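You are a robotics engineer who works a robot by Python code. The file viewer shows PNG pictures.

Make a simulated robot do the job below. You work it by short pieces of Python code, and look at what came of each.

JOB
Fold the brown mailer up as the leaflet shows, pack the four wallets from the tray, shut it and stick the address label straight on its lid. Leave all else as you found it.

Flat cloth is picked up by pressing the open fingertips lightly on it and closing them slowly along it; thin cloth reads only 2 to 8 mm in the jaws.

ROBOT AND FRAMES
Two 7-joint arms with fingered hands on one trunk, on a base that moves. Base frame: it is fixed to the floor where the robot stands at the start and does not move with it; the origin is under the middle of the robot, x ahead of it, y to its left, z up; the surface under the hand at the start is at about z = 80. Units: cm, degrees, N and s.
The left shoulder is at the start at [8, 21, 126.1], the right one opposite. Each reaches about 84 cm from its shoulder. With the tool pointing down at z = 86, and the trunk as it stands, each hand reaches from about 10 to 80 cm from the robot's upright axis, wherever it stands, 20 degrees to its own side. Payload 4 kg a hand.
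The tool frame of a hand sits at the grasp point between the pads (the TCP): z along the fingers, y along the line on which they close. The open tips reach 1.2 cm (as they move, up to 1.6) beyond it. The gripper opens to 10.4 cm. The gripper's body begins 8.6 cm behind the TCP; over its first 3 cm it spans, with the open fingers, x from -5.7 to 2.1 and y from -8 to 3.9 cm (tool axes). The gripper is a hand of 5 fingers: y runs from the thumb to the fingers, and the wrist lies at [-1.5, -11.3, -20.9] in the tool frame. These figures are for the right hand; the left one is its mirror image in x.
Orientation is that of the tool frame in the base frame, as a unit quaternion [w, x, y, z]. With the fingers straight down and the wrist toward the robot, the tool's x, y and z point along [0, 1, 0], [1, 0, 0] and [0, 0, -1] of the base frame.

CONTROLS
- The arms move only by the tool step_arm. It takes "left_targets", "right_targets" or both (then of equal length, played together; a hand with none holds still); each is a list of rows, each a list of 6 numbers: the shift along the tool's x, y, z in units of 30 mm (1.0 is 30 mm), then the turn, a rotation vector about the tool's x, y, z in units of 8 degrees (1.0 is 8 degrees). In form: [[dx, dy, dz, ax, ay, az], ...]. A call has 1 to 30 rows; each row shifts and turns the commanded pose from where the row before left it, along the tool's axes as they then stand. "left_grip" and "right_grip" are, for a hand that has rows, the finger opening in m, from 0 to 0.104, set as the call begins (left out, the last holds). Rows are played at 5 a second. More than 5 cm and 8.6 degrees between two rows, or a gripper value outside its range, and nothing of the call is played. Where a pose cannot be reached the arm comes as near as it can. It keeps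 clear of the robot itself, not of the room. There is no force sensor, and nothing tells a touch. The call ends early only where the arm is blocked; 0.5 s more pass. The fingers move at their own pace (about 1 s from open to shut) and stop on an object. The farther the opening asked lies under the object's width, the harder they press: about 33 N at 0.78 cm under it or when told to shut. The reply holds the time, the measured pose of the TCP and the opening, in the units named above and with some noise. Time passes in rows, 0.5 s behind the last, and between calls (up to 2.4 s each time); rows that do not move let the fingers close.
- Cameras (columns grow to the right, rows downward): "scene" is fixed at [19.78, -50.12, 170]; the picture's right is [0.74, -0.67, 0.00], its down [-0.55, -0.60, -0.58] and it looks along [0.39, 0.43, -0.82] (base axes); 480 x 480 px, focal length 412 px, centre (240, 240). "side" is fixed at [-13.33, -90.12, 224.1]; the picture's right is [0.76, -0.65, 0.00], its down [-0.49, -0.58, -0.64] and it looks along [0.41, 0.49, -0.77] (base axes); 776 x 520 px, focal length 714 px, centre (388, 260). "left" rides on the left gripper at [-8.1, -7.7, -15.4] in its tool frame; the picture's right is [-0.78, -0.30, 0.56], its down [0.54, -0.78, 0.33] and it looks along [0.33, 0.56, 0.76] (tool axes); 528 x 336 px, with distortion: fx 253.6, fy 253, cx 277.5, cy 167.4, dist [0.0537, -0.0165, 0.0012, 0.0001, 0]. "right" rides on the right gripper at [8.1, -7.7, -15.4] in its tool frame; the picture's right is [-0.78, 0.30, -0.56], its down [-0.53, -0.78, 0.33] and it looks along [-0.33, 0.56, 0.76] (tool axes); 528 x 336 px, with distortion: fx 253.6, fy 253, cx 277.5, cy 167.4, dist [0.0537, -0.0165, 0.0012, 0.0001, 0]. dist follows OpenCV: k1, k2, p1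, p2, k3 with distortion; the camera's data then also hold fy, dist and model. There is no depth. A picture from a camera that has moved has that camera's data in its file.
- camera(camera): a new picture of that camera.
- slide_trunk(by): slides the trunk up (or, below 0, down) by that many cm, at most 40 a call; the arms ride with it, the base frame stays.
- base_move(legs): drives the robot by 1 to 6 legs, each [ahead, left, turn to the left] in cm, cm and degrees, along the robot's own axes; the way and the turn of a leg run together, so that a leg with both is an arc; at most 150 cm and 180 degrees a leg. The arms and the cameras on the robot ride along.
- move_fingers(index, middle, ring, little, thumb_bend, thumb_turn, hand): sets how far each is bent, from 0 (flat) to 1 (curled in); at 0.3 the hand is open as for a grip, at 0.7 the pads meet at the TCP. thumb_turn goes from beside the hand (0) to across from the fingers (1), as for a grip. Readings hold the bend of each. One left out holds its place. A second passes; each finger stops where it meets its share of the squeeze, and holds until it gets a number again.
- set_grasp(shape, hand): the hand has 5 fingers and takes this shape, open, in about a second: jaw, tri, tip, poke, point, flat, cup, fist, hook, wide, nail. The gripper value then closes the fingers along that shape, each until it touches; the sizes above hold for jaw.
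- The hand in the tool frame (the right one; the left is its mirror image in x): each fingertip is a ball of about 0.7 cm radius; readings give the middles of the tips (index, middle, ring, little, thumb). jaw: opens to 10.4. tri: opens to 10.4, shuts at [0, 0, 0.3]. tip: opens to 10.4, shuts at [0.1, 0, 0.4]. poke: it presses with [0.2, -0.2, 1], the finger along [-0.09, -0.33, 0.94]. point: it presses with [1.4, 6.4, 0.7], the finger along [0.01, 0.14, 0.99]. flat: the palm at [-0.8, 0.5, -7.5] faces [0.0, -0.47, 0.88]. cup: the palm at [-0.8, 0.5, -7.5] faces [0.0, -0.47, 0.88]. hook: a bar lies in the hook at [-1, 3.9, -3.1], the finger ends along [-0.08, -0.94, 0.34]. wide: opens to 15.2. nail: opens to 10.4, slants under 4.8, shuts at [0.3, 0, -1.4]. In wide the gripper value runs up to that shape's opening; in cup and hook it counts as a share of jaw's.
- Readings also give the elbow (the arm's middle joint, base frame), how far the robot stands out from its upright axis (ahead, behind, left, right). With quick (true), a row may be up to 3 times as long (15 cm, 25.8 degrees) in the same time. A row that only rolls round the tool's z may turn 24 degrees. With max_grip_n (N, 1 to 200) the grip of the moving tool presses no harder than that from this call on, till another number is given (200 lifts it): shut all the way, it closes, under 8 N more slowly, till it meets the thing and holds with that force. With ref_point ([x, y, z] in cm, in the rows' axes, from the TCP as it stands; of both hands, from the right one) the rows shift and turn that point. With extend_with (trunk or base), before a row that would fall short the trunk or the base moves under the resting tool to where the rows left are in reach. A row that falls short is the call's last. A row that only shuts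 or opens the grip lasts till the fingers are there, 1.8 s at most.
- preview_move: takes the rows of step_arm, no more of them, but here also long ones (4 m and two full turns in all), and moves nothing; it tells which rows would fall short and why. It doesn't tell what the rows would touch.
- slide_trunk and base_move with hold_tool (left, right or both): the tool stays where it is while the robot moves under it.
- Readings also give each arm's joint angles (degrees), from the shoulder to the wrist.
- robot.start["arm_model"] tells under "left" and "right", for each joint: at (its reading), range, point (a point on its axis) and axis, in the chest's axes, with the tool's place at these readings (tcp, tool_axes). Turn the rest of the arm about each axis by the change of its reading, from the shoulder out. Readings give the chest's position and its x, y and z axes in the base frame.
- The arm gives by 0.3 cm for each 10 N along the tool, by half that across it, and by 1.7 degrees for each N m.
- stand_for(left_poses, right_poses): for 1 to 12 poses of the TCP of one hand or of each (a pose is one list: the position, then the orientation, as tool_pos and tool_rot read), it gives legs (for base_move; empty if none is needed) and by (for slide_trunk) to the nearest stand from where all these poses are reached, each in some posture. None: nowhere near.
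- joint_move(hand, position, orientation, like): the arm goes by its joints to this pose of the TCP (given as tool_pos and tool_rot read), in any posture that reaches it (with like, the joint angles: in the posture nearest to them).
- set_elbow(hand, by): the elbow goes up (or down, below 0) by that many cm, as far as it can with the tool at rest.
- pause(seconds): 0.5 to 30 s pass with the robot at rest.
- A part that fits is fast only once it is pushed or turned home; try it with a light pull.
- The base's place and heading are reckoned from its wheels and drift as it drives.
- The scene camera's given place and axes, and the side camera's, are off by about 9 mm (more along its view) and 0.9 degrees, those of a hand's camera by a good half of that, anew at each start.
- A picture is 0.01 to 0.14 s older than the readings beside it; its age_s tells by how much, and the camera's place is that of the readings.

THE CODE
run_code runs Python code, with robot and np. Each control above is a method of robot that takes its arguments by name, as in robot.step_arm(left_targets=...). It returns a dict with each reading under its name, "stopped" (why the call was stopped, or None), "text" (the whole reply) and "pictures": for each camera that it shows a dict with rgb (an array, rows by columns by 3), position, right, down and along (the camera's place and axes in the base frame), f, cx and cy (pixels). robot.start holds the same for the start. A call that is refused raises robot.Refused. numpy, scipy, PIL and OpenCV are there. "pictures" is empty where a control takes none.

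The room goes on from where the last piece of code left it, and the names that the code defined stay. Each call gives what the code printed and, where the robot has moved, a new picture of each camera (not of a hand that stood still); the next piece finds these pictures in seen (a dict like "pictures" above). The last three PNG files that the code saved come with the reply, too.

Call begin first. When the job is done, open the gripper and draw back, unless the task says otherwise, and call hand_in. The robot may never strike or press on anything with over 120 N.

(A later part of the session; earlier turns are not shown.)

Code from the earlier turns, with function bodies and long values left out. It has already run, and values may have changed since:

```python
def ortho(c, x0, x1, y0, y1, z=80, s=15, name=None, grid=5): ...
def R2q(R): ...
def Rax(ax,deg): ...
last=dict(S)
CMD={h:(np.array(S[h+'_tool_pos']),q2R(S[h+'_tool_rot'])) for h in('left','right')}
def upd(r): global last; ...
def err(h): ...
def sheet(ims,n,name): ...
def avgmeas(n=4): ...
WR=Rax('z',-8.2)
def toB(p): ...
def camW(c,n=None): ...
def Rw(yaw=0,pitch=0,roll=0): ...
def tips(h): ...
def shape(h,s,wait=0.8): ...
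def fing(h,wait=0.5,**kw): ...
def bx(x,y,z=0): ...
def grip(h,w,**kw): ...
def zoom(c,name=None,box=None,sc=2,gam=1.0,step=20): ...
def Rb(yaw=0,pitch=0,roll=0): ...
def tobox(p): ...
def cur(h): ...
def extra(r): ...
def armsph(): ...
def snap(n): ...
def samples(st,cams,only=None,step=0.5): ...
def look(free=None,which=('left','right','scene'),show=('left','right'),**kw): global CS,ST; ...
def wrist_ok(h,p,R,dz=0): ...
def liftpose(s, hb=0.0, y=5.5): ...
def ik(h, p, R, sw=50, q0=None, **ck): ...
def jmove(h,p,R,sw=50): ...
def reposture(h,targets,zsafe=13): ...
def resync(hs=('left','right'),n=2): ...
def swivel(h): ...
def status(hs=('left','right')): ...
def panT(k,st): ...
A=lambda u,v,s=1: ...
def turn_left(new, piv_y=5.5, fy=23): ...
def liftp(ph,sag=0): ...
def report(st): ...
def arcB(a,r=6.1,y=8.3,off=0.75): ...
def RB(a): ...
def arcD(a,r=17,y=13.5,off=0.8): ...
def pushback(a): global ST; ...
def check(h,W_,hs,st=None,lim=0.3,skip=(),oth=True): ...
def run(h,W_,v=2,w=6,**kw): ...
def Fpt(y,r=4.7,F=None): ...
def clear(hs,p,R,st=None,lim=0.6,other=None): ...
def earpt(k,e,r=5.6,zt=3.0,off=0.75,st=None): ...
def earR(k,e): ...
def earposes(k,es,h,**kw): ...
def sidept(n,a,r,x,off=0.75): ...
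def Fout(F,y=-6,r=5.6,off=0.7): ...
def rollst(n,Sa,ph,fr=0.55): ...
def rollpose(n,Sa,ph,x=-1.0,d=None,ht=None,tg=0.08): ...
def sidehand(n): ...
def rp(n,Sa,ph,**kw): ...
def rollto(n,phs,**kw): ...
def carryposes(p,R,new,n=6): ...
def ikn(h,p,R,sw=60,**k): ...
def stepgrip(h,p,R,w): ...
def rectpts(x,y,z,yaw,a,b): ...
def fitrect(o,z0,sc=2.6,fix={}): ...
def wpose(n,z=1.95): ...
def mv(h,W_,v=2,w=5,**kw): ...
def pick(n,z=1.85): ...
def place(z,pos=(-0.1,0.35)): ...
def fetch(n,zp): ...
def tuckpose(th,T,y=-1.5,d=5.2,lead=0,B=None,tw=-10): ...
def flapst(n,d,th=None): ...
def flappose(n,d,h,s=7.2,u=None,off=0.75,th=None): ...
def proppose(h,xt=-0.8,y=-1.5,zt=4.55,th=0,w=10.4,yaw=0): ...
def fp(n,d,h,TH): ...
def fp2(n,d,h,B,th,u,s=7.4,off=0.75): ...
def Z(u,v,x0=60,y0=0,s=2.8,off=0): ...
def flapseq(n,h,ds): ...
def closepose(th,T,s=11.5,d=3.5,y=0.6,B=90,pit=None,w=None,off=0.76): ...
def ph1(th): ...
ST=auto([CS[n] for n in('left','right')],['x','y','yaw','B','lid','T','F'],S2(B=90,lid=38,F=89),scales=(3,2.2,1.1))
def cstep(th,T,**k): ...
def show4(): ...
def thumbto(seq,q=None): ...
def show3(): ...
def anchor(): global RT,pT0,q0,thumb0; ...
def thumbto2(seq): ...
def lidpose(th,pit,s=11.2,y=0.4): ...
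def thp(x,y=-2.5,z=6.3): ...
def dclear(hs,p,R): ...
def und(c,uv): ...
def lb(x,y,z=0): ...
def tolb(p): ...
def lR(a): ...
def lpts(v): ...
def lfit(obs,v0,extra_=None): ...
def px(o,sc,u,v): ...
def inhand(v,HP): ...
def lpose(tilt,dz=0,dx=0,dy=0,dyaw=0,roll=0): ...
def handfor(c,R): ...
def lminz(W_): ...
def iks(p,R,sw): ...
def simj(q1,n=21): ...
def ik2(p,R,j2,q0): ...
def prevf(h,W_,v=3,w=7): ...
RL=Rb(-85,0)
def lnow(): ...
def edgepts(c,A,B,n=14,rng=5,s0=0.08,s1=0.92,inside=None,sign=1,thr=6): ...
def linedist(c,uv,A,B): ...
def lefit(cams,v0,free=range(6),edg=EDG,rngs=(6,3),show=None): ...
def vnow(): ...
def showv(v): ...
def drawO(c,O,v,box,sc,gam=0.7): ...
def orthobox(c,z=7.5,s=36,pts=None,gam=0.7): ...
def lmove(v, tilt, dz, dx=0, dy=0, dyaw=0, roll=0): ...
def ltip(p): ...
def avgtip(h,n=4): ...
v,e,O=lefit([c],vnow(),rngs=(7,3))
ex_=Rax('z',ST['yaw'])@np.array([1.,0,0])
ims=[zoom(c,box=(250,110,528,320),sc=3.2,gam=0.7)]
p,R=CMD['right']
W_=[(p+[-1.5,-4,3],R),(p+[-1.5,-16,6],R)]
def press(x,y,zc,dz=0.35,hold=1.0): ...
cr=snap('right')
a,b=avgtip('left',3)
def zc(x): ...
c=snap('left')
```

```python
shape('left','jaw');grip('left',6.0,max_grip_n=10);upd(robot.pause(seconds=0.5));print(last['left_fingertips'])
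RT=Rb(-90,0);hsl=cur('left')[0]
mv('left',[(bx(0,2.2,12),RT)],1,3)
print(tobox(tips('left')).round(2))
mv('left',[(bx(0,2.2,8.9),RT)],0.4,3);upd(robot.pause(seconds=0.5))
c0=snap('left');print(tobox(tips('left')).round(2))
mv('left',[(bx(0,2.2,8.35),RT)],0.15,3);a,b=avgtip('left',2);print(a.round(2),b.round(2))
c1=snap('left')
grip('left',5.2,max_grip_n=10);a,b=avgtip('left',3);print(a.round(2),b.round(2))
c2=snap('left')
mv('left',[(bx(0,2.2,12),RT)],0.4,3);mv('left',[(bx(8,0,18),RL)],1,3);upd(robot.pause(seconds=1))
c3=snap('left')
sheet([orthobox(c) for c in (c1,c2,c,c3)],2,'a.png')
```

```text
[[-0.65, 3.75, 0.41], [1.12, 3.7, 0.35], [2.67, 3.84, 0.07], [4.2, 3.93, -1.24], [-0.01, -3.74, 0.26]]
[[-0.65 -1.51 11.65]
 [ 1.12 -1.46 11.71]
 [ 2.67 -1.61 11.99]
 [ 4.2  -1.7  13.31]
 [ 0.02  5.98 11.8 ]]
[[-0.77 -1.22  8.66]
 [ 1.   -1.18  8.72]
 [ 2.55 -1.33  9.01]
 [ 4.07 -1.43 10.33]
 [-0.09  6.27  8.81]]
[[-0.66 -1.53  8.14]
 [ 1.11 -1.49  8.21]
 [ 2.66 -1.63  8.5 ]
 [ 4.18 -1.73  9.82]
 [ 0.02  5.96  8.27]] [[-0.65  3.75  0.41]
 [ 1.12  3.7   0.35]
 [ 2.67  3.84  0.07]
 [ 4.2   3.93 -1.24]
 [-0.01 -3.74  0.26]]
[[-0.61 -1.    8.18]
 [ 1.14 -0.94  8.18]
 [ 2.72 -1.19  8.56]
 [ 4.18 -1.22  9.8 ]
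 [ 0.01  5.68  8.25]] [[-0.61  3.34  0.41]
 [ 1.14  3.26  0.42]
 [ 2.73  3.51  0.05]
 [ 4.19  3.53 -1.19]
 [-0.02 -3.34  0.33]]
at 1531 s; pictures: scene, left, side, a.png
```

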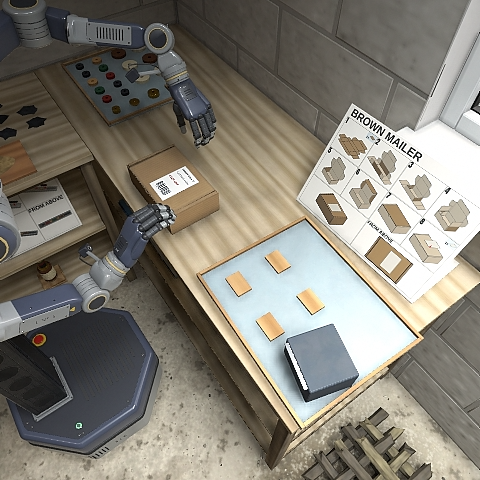

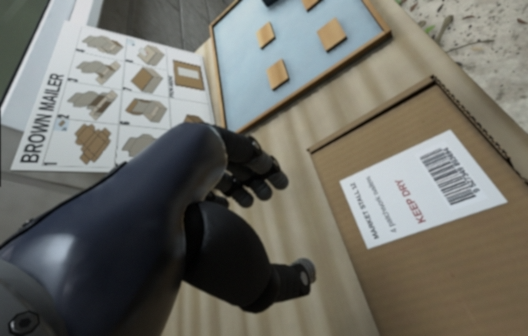

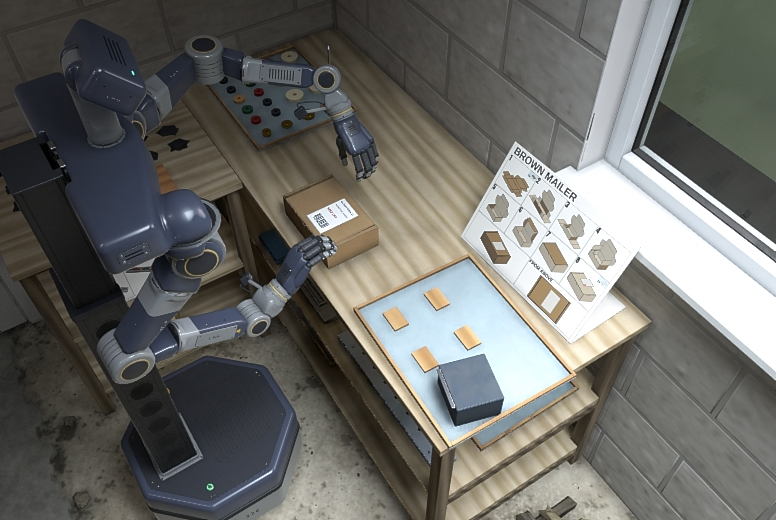

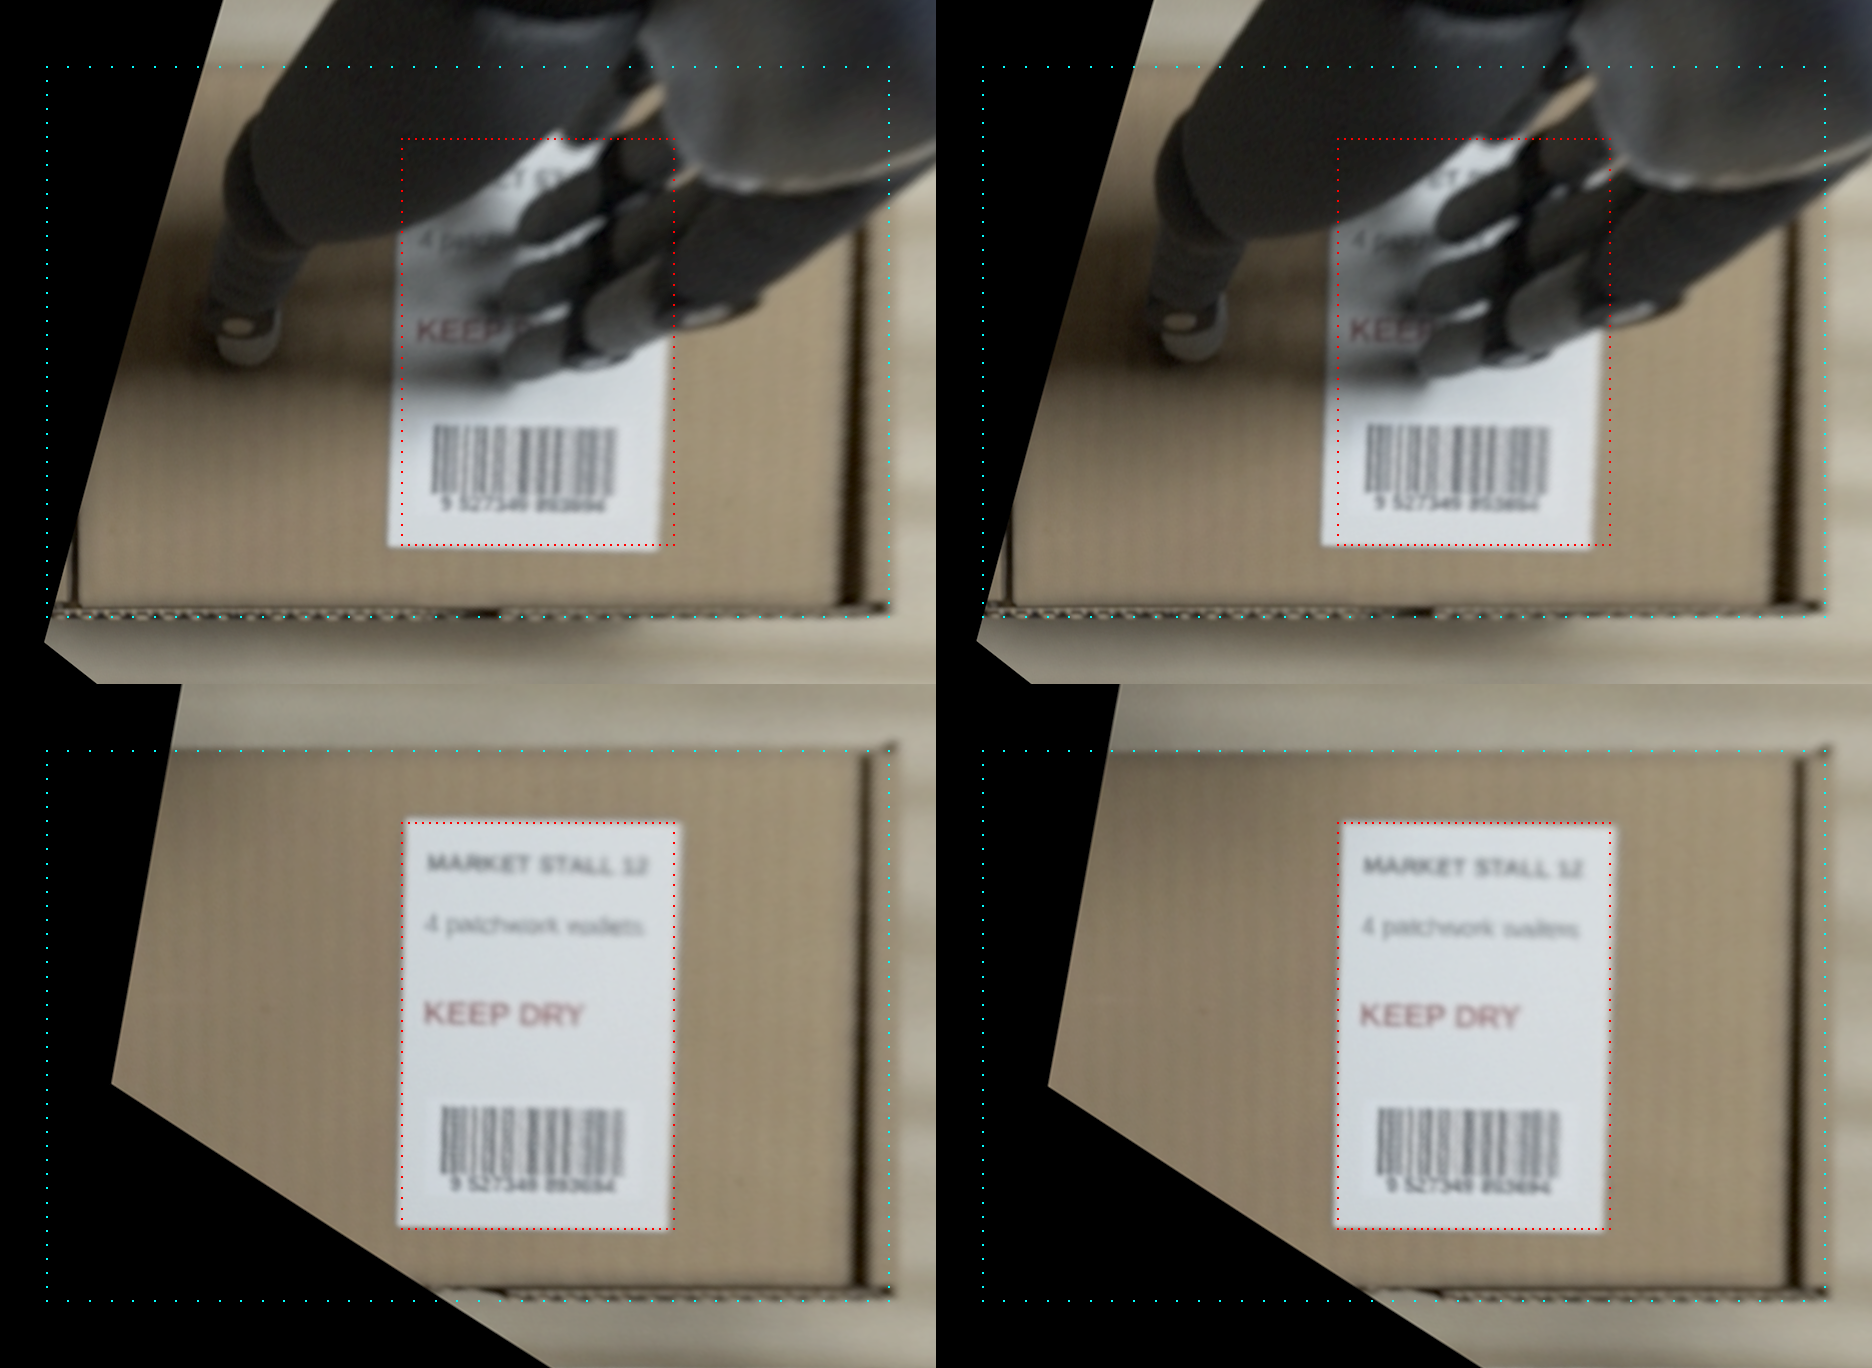

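```python
grip('left',6.0,max_grip_n=12)
RT2=Rb(-90,-1.0)
mv('left',[(bx(0,2.2,12),RT2),(bx(0,2.2,8.9),RT2)],0.8,3)
mv('left',[(bx(0,2.2,8.05),RT2)],0.15,3);a,b=avgtip('left',2);print(a.round(2),err('left'))
c1=snap('left')
grip('left',5.0,max_grip_n=12);a,b=avgtip('left',3);print(a.round(2),err('left'),last['left_grip_width'])
c2=snap('left')
mv('left',[(bx(0,2.2,12),RT2)],0.4,3);mv('left',[(bx(8,0,18),RL)],1,3);upd(robot.pause(seconds=1))
c4=snap('left')
sheet([orthobox(c) for c in (c1,c2,c3,c4)],2,'a.png')
```

```text
[[-0.6  -1.42  8.14]
 [ 1.07 -1.36  8.26]
 [ 2.73 -1.4   8.64]
 [ 4.3  -1.76  9.87]
 [ 0.09  6.07  8.33]] (array([0.02, 0.14, 0.64]), 0.5)
[[-0.67 -1.02  8.17]
 [ 1.05 -1.01  8.18]
 [ 2.63 -1.12  8.6 ]
 [ 4.16 -1.32  9.88]
 [-0.03  5.5   8.27]] (array([ 0.01, -0.03,  0.55]), 0.7) 4.98
at 1547 s; pictures: scene, side, a.png
```

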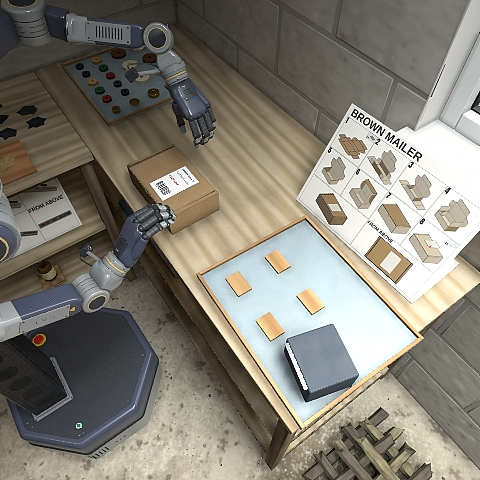

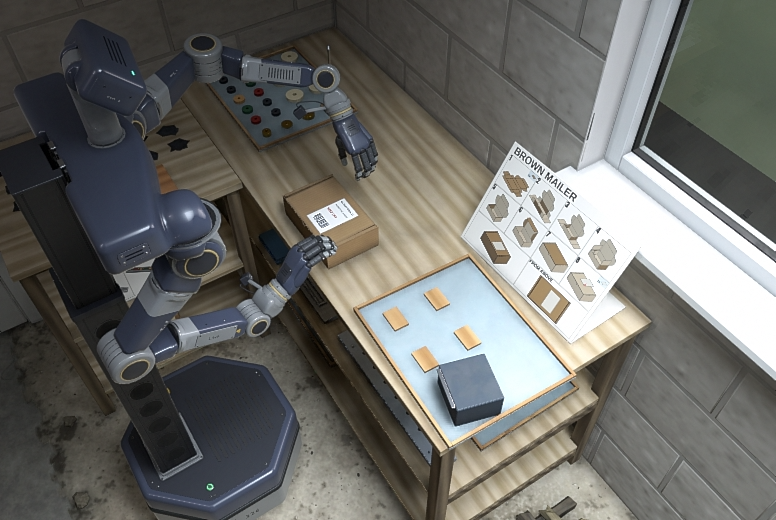

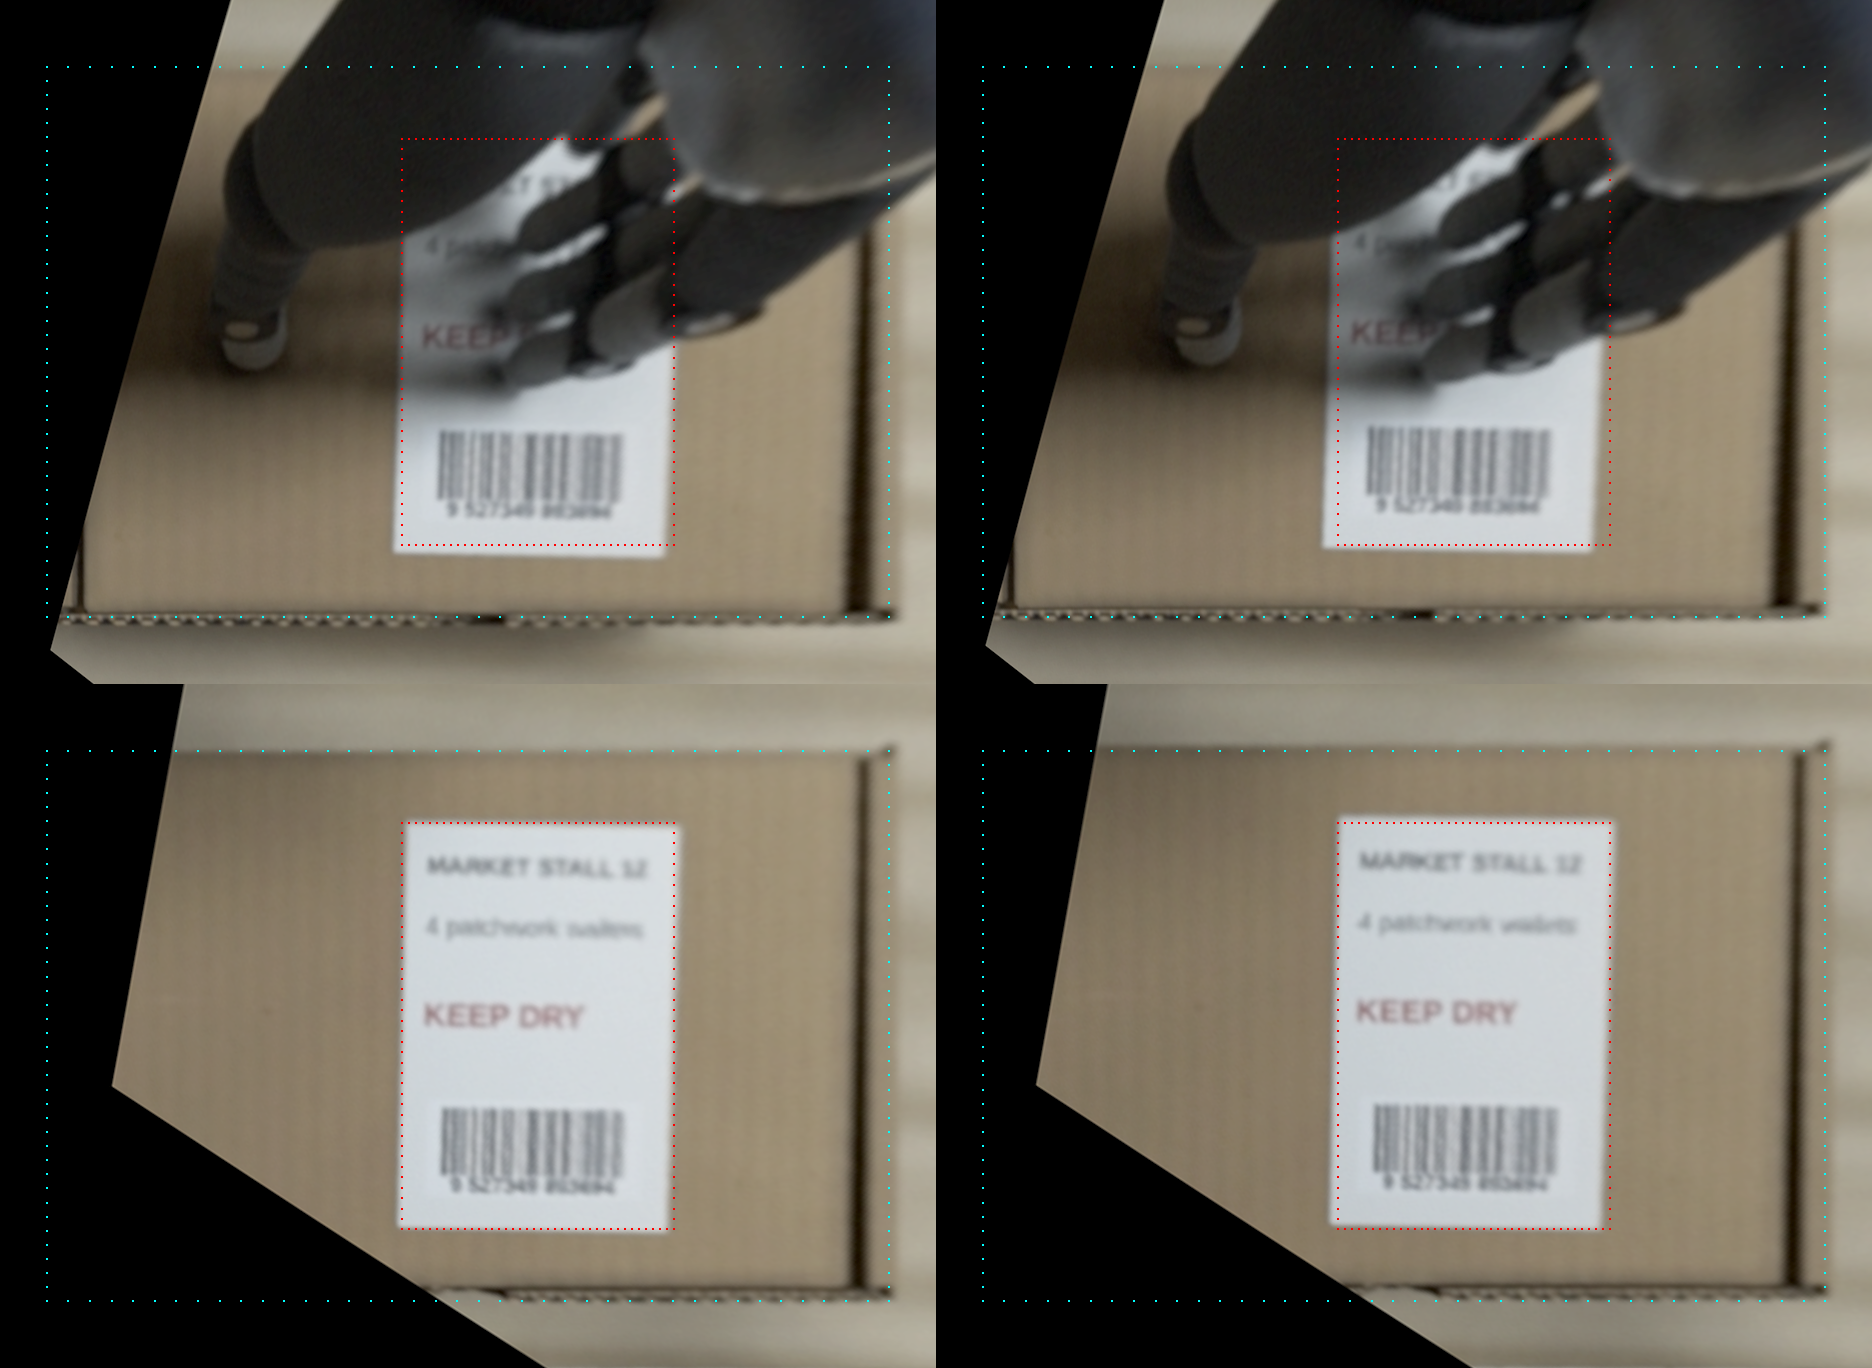

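```python
S0=camW(robot.start['pictures']['scene'],'scene');D0=camW(robot.start['pictures']['side'],'side')
S1=snap('scene');D1=snap('side')
sheet([zoom(S0,sc=2),zoom(S1,sc=2)],2,'a.png')
sheet([ortho(c,-22,28,-82,-24,1.9,16,None,5) for c in (S0,S1)],2,'b.png')
sheet([zoom(D0,sc=1.25),zoom(D1,sc=1.25)],2,'c.png')
```

```text
at 1547 s; pictures: a.png, b.png, c.png
```

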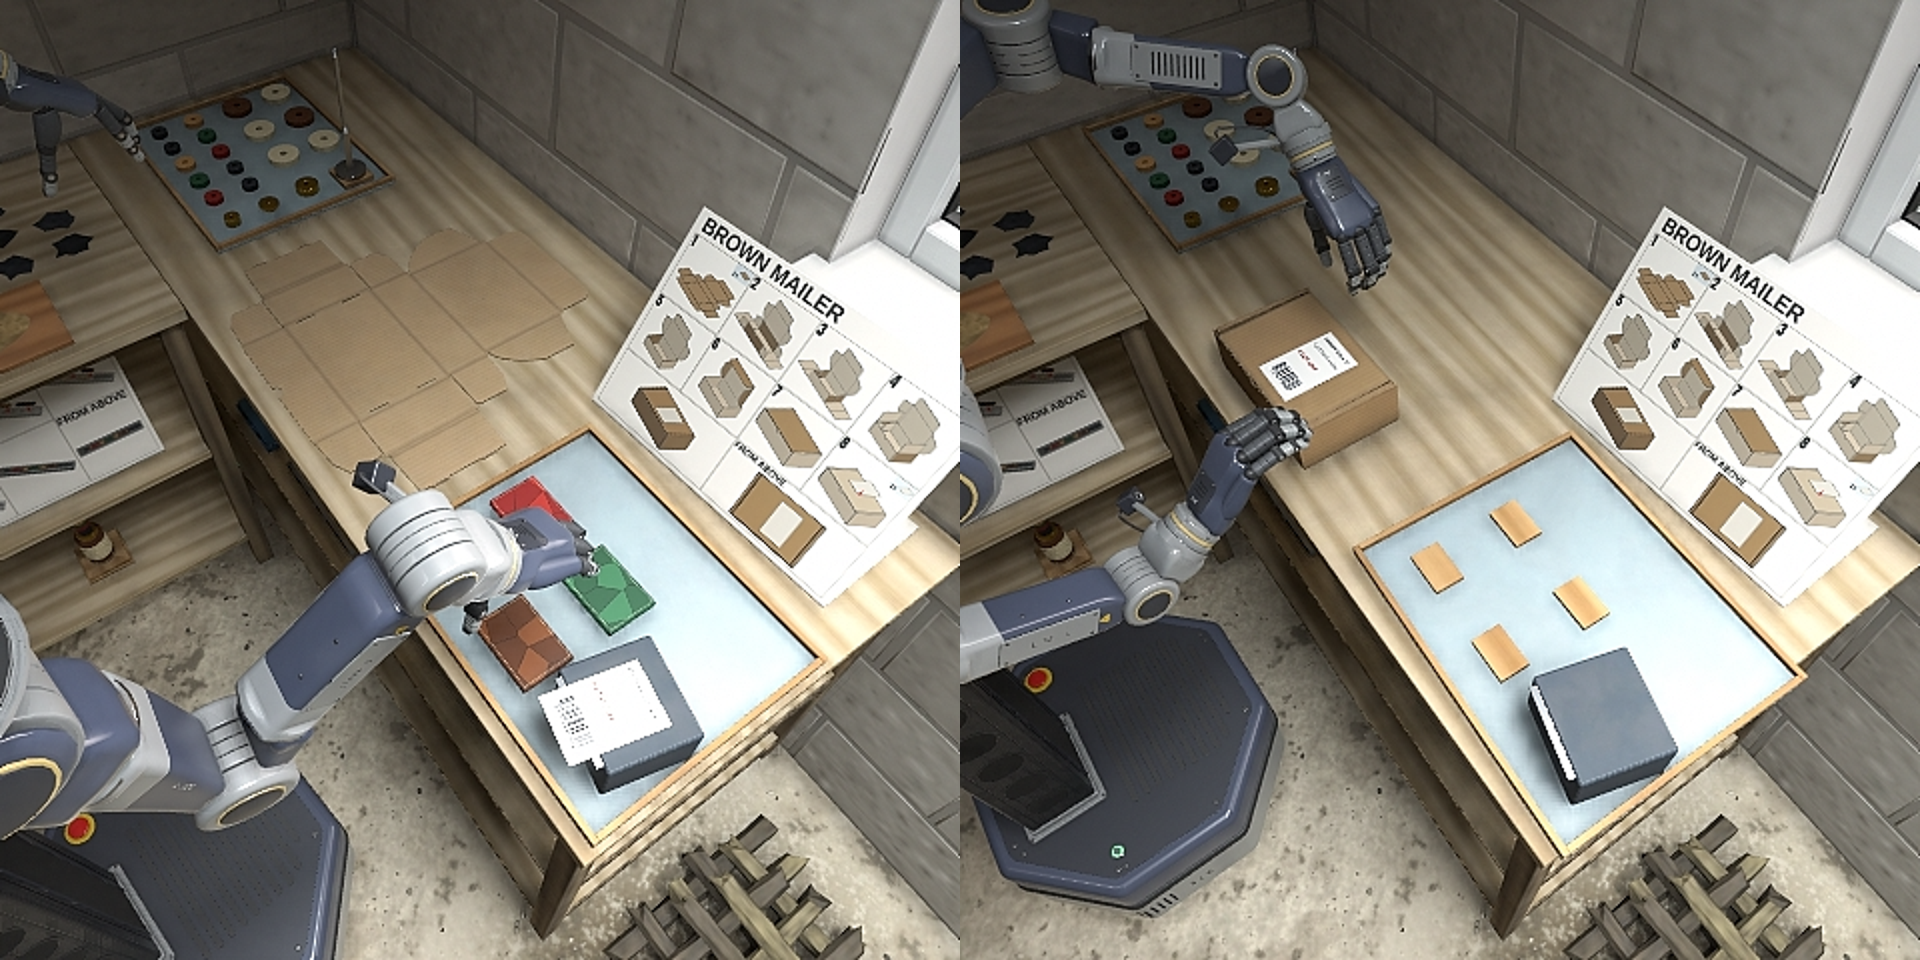

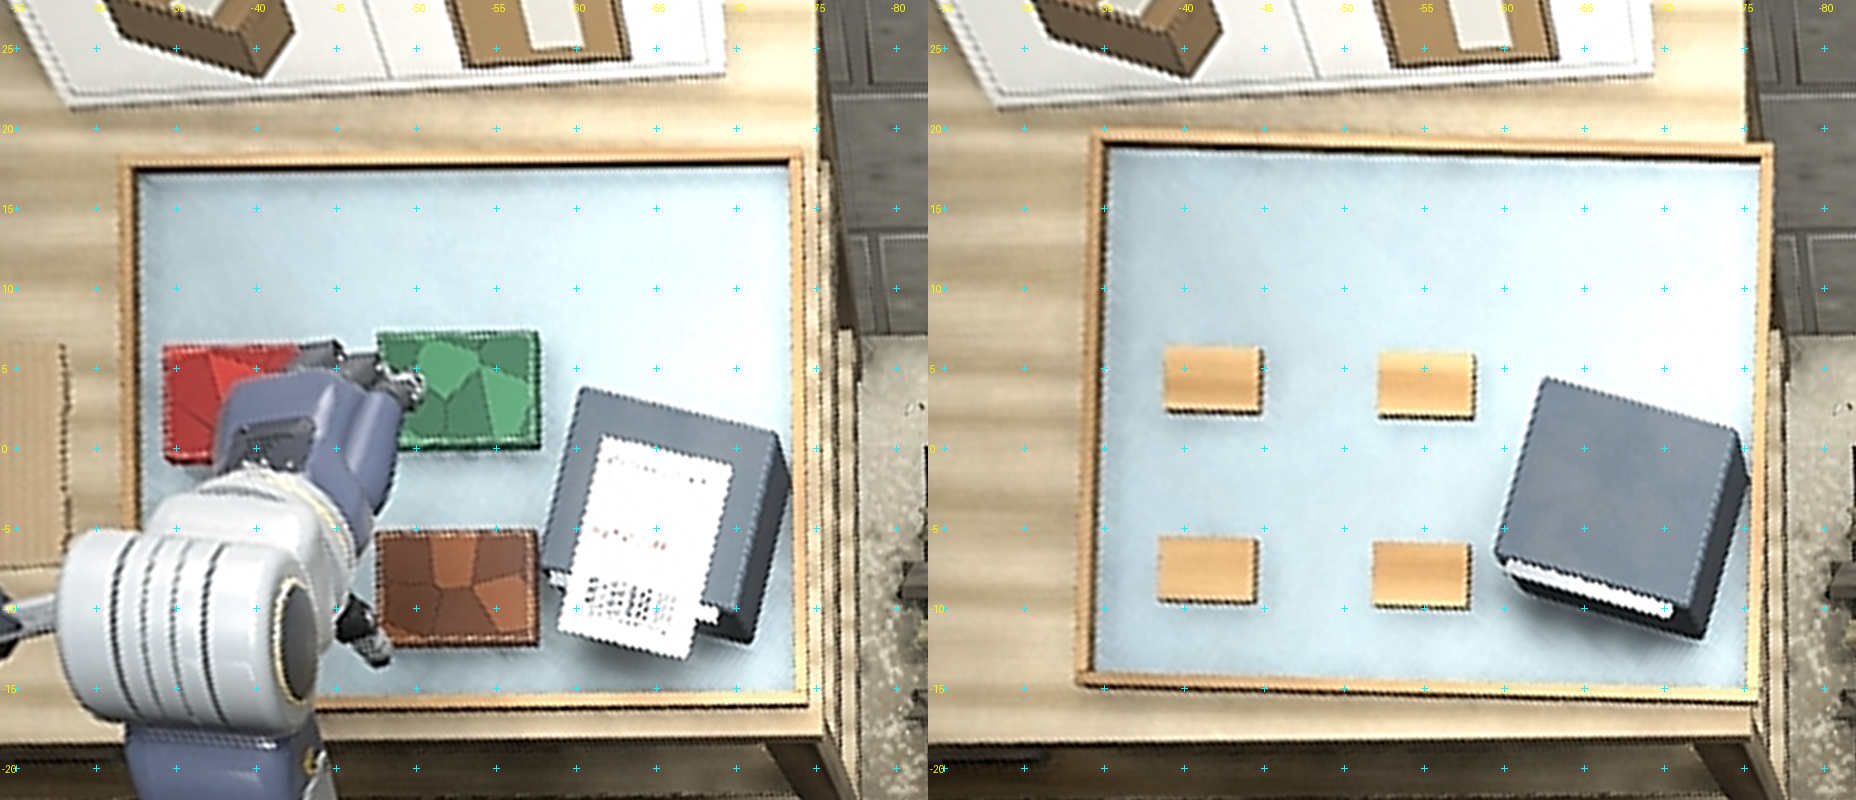

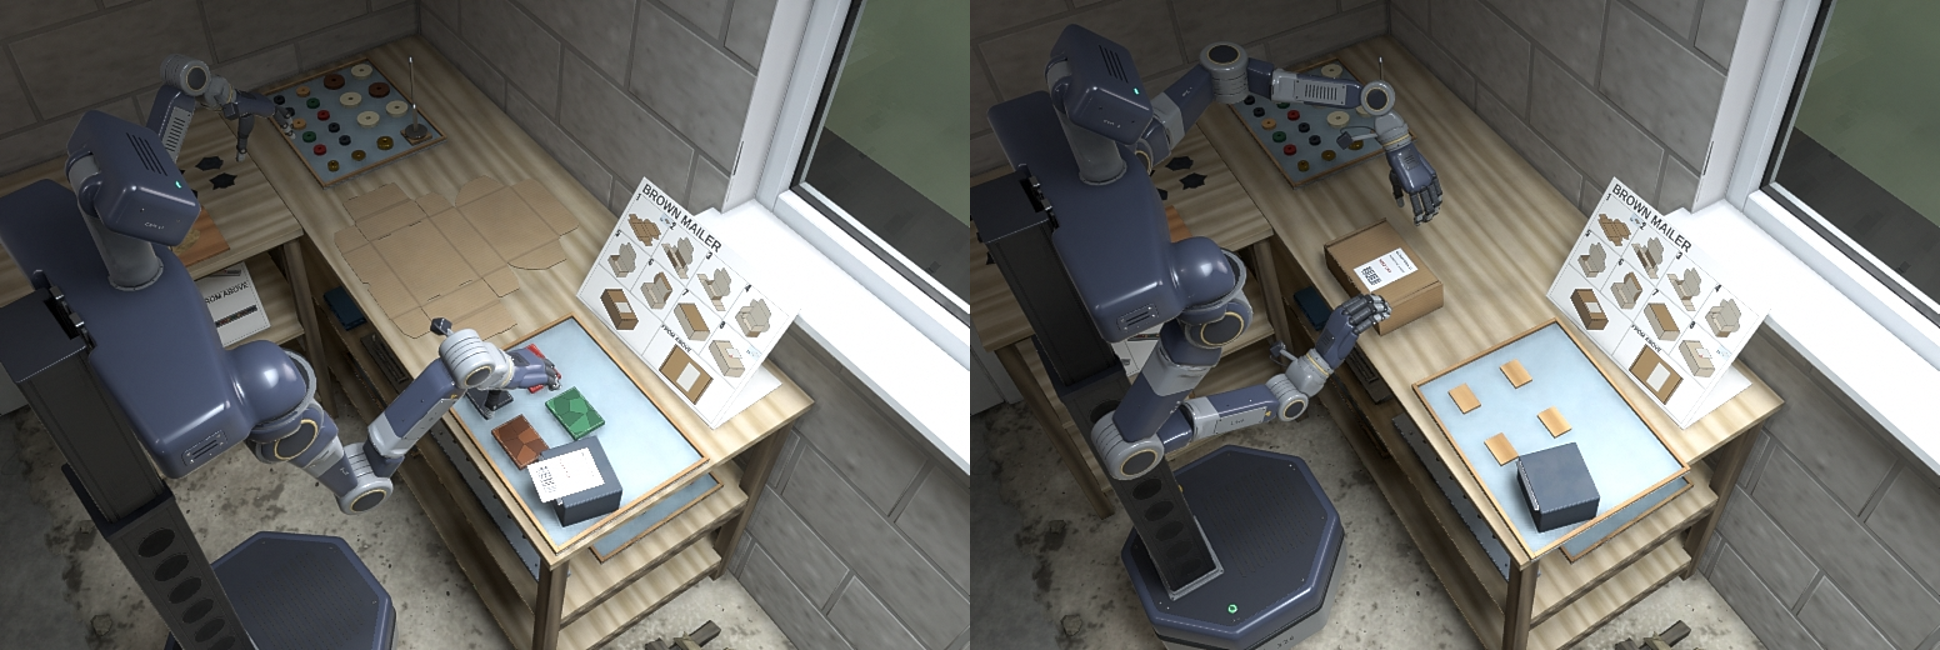

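```python
W_=[(bx(4,14,20),Rb(-70,0)),(bx(-4,24,20),Rb(-50,0))]
print(check('left',W_,cur('left')[0]));mv('left',W_,2,5)
grip('right',3.5,max_grip_n=18)
hsr=cur('right')[0]
W_=[((-8,-34,22),Rw(0,60)),((4,-38,22),Rw(10,30)),((0,-36,14),Rw(60,0)),((-2,-33.8,8),Rw(88,0))]
print(check('right',W_,hsr),prevf('right',W_+[((-2,-33.8,1.9),Rw(88,0))]))
```

```text
0
0 (26, 'every row is in reach')
at 1552 s; pictures: scene, right, left, side
```

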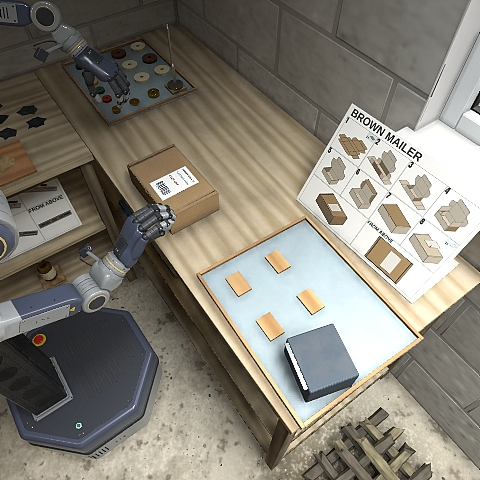

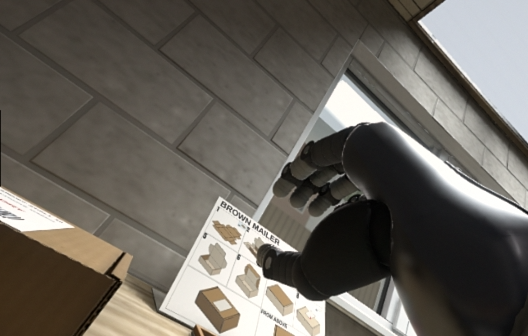

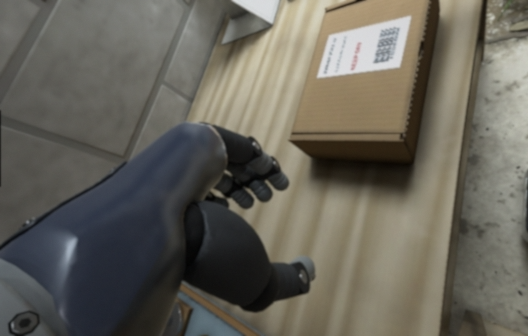

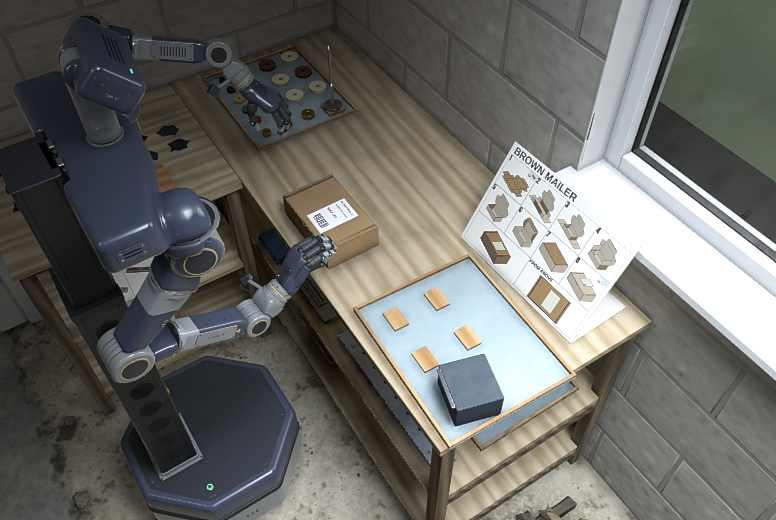

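```python
mv('right',W_[:2],2,5);status(['right'])
print(prevf('right',W_[2:]));mv('right',W_[2:],2,5);upd(robot.pause(seconds=0.5));status(['right'])
cr=snap('right');print(tips('right').round(2))
ortho(cr,-18,20,-48,-22,1.9,30,'a.png',2)
```

```text
right box [  9.53 -32.31  22.07] err [-0.02  0.04  0.07] 0.0 w 3.47 J [-106, -53, 102, 103, 40, -41, 15] elb [-42. -55.  25.] sw 53
(13, 'right hand would fall short: row 4, 5, 6, 7, 8, 9, 10, 11, 12, 13 (row 4: joint 1, 2 at its end (1 is at the shoulder); short by 1.0 cm and 7.0 degrees; another posture of the arm reaches the last pose; with extend_with ')
Traceback (most recent call last):
  File "code240", line 2, in <module>
    print(prevf('right',W_[2:]));mv('right',W_[2:],2,5);upd(robot.pause(seconds=0.5));status(['right'])
                                 ~~^^^^^^^^^^^^^^^^^^^^
  File "code138", line 3, in mv
    t=prev(h,W_);assert 'every' in t,t
                        ^^^^^^^^^^^^
AssertionError: right hand would fall short: row 1, 2 (row 1: joint 1, 2 at its end (1 is at the shoulder); short by 6.1 cm and 39.0 degrees; another posture of the arm reaches the last pose; with extend_with the robot looks for a place from which the rows are in reach)
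at 1555 s; pictures: scene, right, side
```

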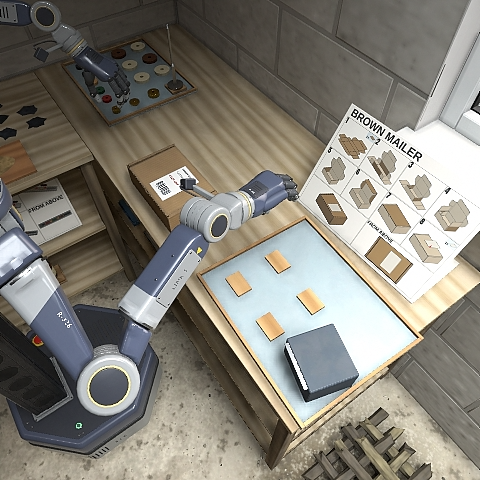

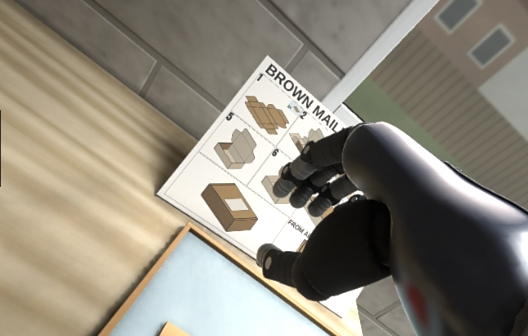

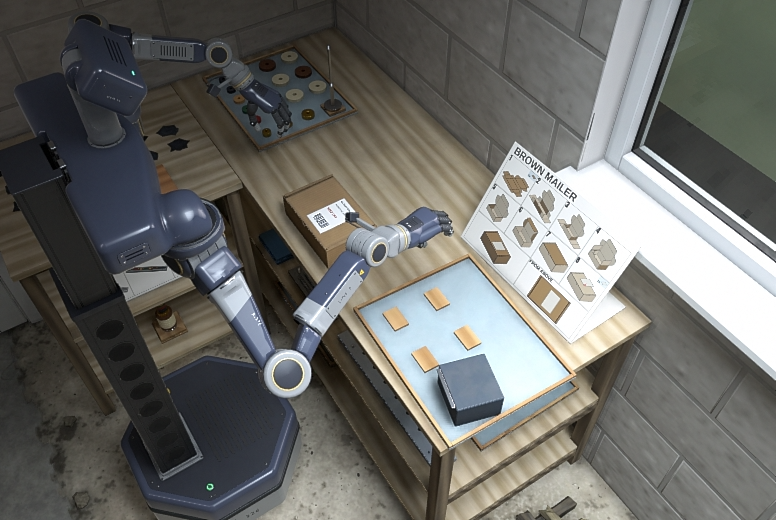

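```python
for yaw,pit in ((0,0),(0,15),(-20,10),(15,15),(30,15),(0,30)):
    R=Rw(yaw,pit);print(yaw,pit,prevf('right',[((4,-36,12),R),((4,-36,2),R),((4,-32,2),R),((4,-36,8),R),((-12,-47,8),R),((-13,-47,2),R),((-15,-47,2),R)]))
```

```text
0 0 (25, 'right hand would fall short: row 1, 2, 3, 4, 5, 6, 7, 8, 9, 10, 11 (row 1: joint 1, 2 at its end (1 is at the shoulder); short by 0.9 cm and 3.0 degrees; another posture of the arm reaches the last pose; with extend_with')
0 15 (24, 'right hand would fall short: row 1, 2, 3, 4, 5, 7, 9, 10 (row 1: joint 1, 2 at its end (1 is at the shoulder); short by 0.4 cm and 1.0 degrees; another posture of the arm reaches the last pose; with extend_with the robot')
-20 10 (26, 'right hand would fall short: row 1, 2, 3, 4, 5, 6, 7, 8, 9, 10, 12 (row 1: joint 1, 2 at its end (1 is at the shoulder); short by 0.4 cm and 2.0 degrees; another posture of the arm reaches the last pose; with extend_with')
15 15 (24, 'right hand would fall short: row 2, 3, 4, 5, 8, 9, 10 (row 2: joint 1, 2 at its end (1 is at the shoulder); short by 1.8 cm and 3.0 degrees; another posture of the arm reaches the last pose; with extend_with the robot lo')
30 15 (24, 'right hand would fall short: row 2, 3, 4, 5, 7, 9, 10 (row 2: joint 1, 2 at its end (1 is at the shoulder); short by 1.4 cm and 3.0 degrees; another posture of the arm reaches the last pose; with extend_with the robot lo')
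0 30 (24, 'right hand would fall short: row 10 (row 10: joint 1 at its end (1 is at the shoulder); short by 1.6 cm and 0.0 degrees; another posture of the arm reaches the last pose; with extend_with the robot looks for a place from')
at 1555 s; pictures: scene, side
```

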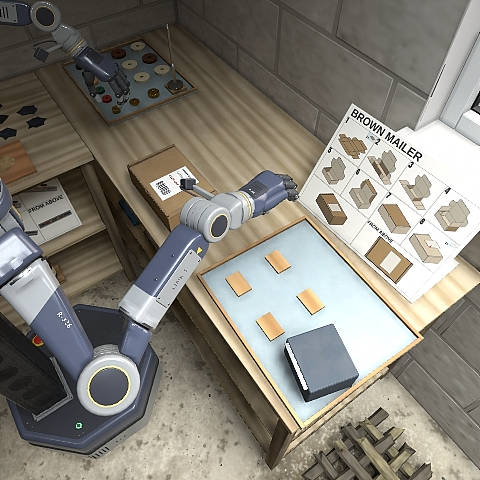

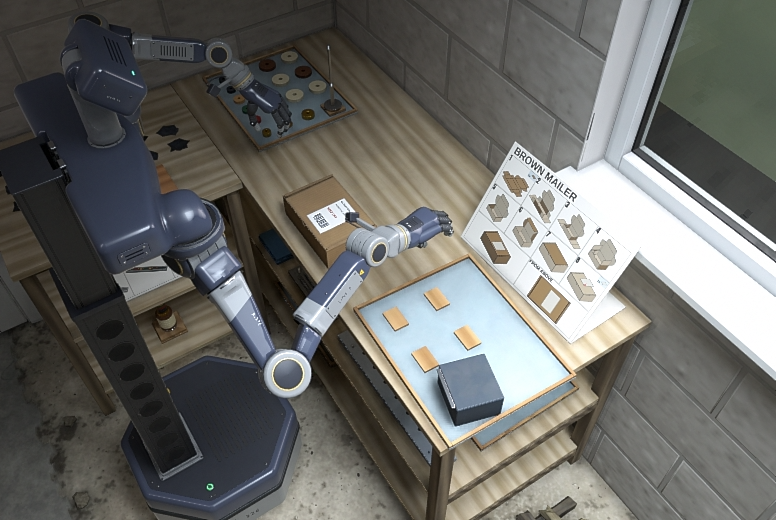

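```python
W_=[((4,-34,23),Rw(0,66))]
print(check('right',W_,hsr));mv('right',W_,2,4);status(['right'])
r=upd(robot.set_elbow(hand='right',by=-8));print(extra(r));status(['right'])
p,R=CMD['right']
for j2 in (10,20,30):
    q,e,el=ik2(p+[1,-2,1],Rw(0,58),j2,[70,j2,-70,100,40,-20,-30]);print(q.round(),e,el,simj(q))
```

```text
0
right box [  9.84 -28.35  22.86] err [ 0.23  0.01 -0.14] 0.1 w 3.47 J [-92, -9, 96, 100, 2, 2, 7] elb [-49. -36.  13.] sw 11
['right hand out of reach, approached as far as the arm can: row 1']
right box [  9.84 -28.35  22.85] err [ 0.23  0.01 -0.15] 0.1 w 3.47 J [-92, -9, 96, 100, 2, 2, 7] elb [-49. -36.  13.] sw 11
[ 55.  10. -47. 104.  26. -16. -18.] 0.0 [-46. -35.  13.] (np.float64(12.9), [], [[4.0, -34.0, 23.0], [3.0, -34.0, 19.0], [3.0, -33.0, 19.0], [4.0, -33.0, 22.0], [5.0, -34.0, 24.0], [5.0, -36.0, 24.0]])
[ 76.  20. -76. 104.  -7. -14.  26.] 0.0 [-47. -41.  15.] (np.float64(14.2), [], [[4.0, -34.0, 23.0], [3.0, -31.0, 20.0], [4.0, -29.0, 23.0], [6.0, -30.0, 28.0], [7.0, -32.0, 29.0], [5.0, -36.0, 24.0]])
[ 80.  30. -87. 104. -33. -18.  61.] 0.0 [-46. -46.  17.] (np.float64(14.5), [], [[4.0, -34.0, 23.0], [3.0, -29.0, 21.0], [6.0, -26.0, 26.0], [7.0, -27.0, 33.0], [8.0, -30.0, 33.0], [5.0, -36.0, 24.0]])
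at 1558 s; pictures: scene, right, side
```

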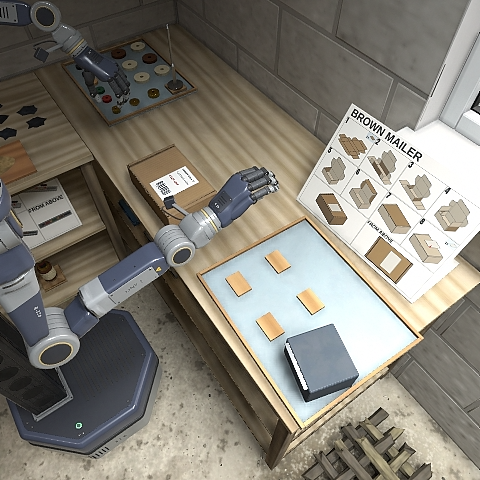

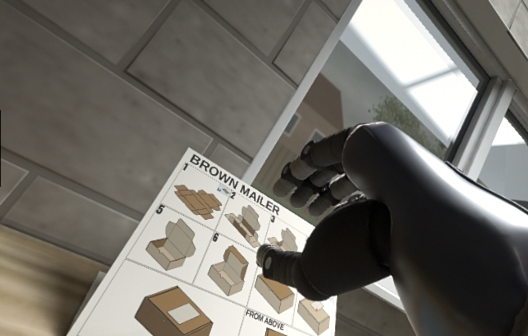

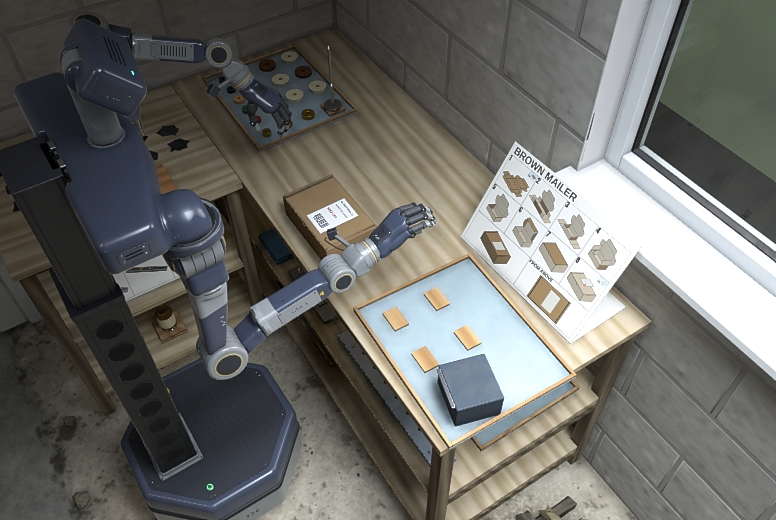

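```python
pt,Rt=p+[1,-2,1],Rw(0,58)
r=upd(robot.joint_move(hand='right',position=toB(pt).tolist(),orientation=R2q(WR@Rt),like=[60,14,-55,104,15,-15,-5]));print(extra(r),r['stopped'])
upd(robot.pause(seconds=0.5));m=avgmeas(3);CMD['right']=m['right'];status(['right'])
W_=[((5,-38,21),Rw(10,28)),((0,-36,14),Rw(60,0)),((-2,-33.8,8),Rw(88,0))]
print(check('right',W_,hsr),prevf('right',W_+[((-2,-33.8,1.9),Rw(88,0))]))
```

```text
[] None
right box [ 10.66 -30.38  23.97] err [0. 0. 0.] 0.0 w 3.47 J [64, 11, -56, 104, 23, -16, -12] elb [-46. -36.  13.] sw 11
0 (21, 'every row is in reach')
at 1566 s; pictures: scene, right, side
```

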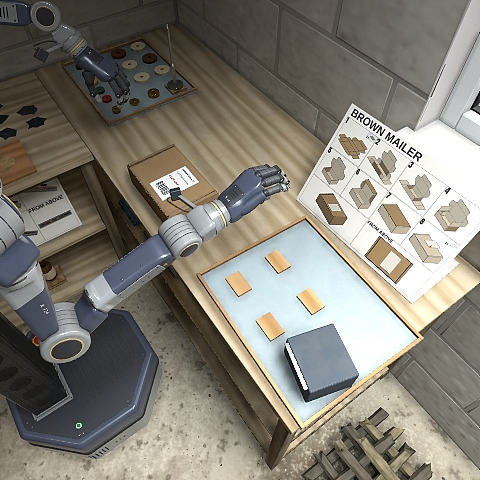

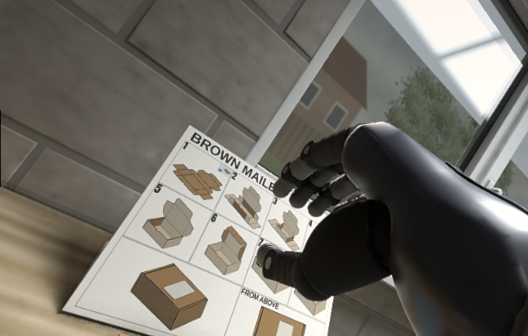

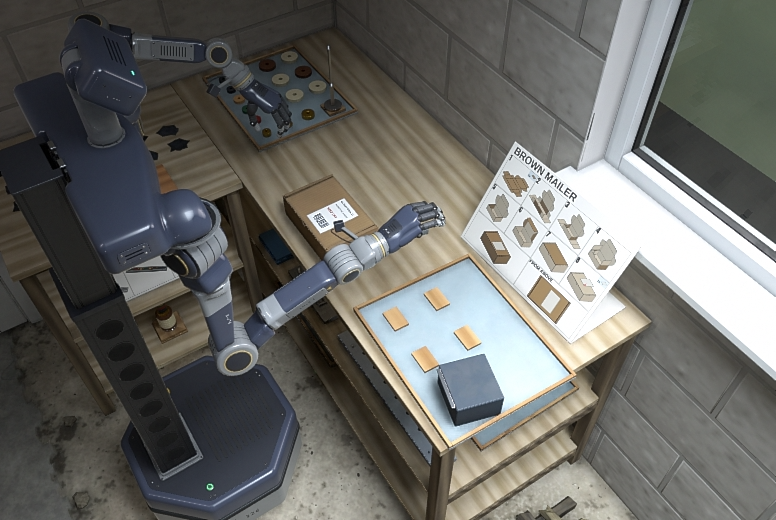

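```python
mv('right',W_[:1],2,5);status(['right'])
mv('right',W_[1:],2,5);upd(robot.pause(seconds=0.5));status(['right'])
cr=snap('right');print(tips('right').round(2))
ortho(cr,-18,20,-48,-22,1.9,30,'a.png',2)
```

```text
right box [ 10.49 -32.61  21.  ] err [-0.06 -0.24  0.  ] 0.5 w 3.47 J [62, 37, -56, 100, 38, -53, -3] elb [-40. -47.  18.] sw 31
right box [  3.58 -28.     7.91] err [-0.03  0.07 -0.09] 0.5 w 3.47 J [46, 57, -64, 61, 85, -87, -81] elb [-31. -50.  26.] sw 52
[[ -2.57 -31.25   7.47]
 [ -0.8  -31.28   7.53]
 [  0.81 -31.37   7.81]
 [  2.41 -31.21   9.12]
 [ -2.03 -36.24   7.64]]
at 1573 s; pictures: scene, right, side, a.png
```

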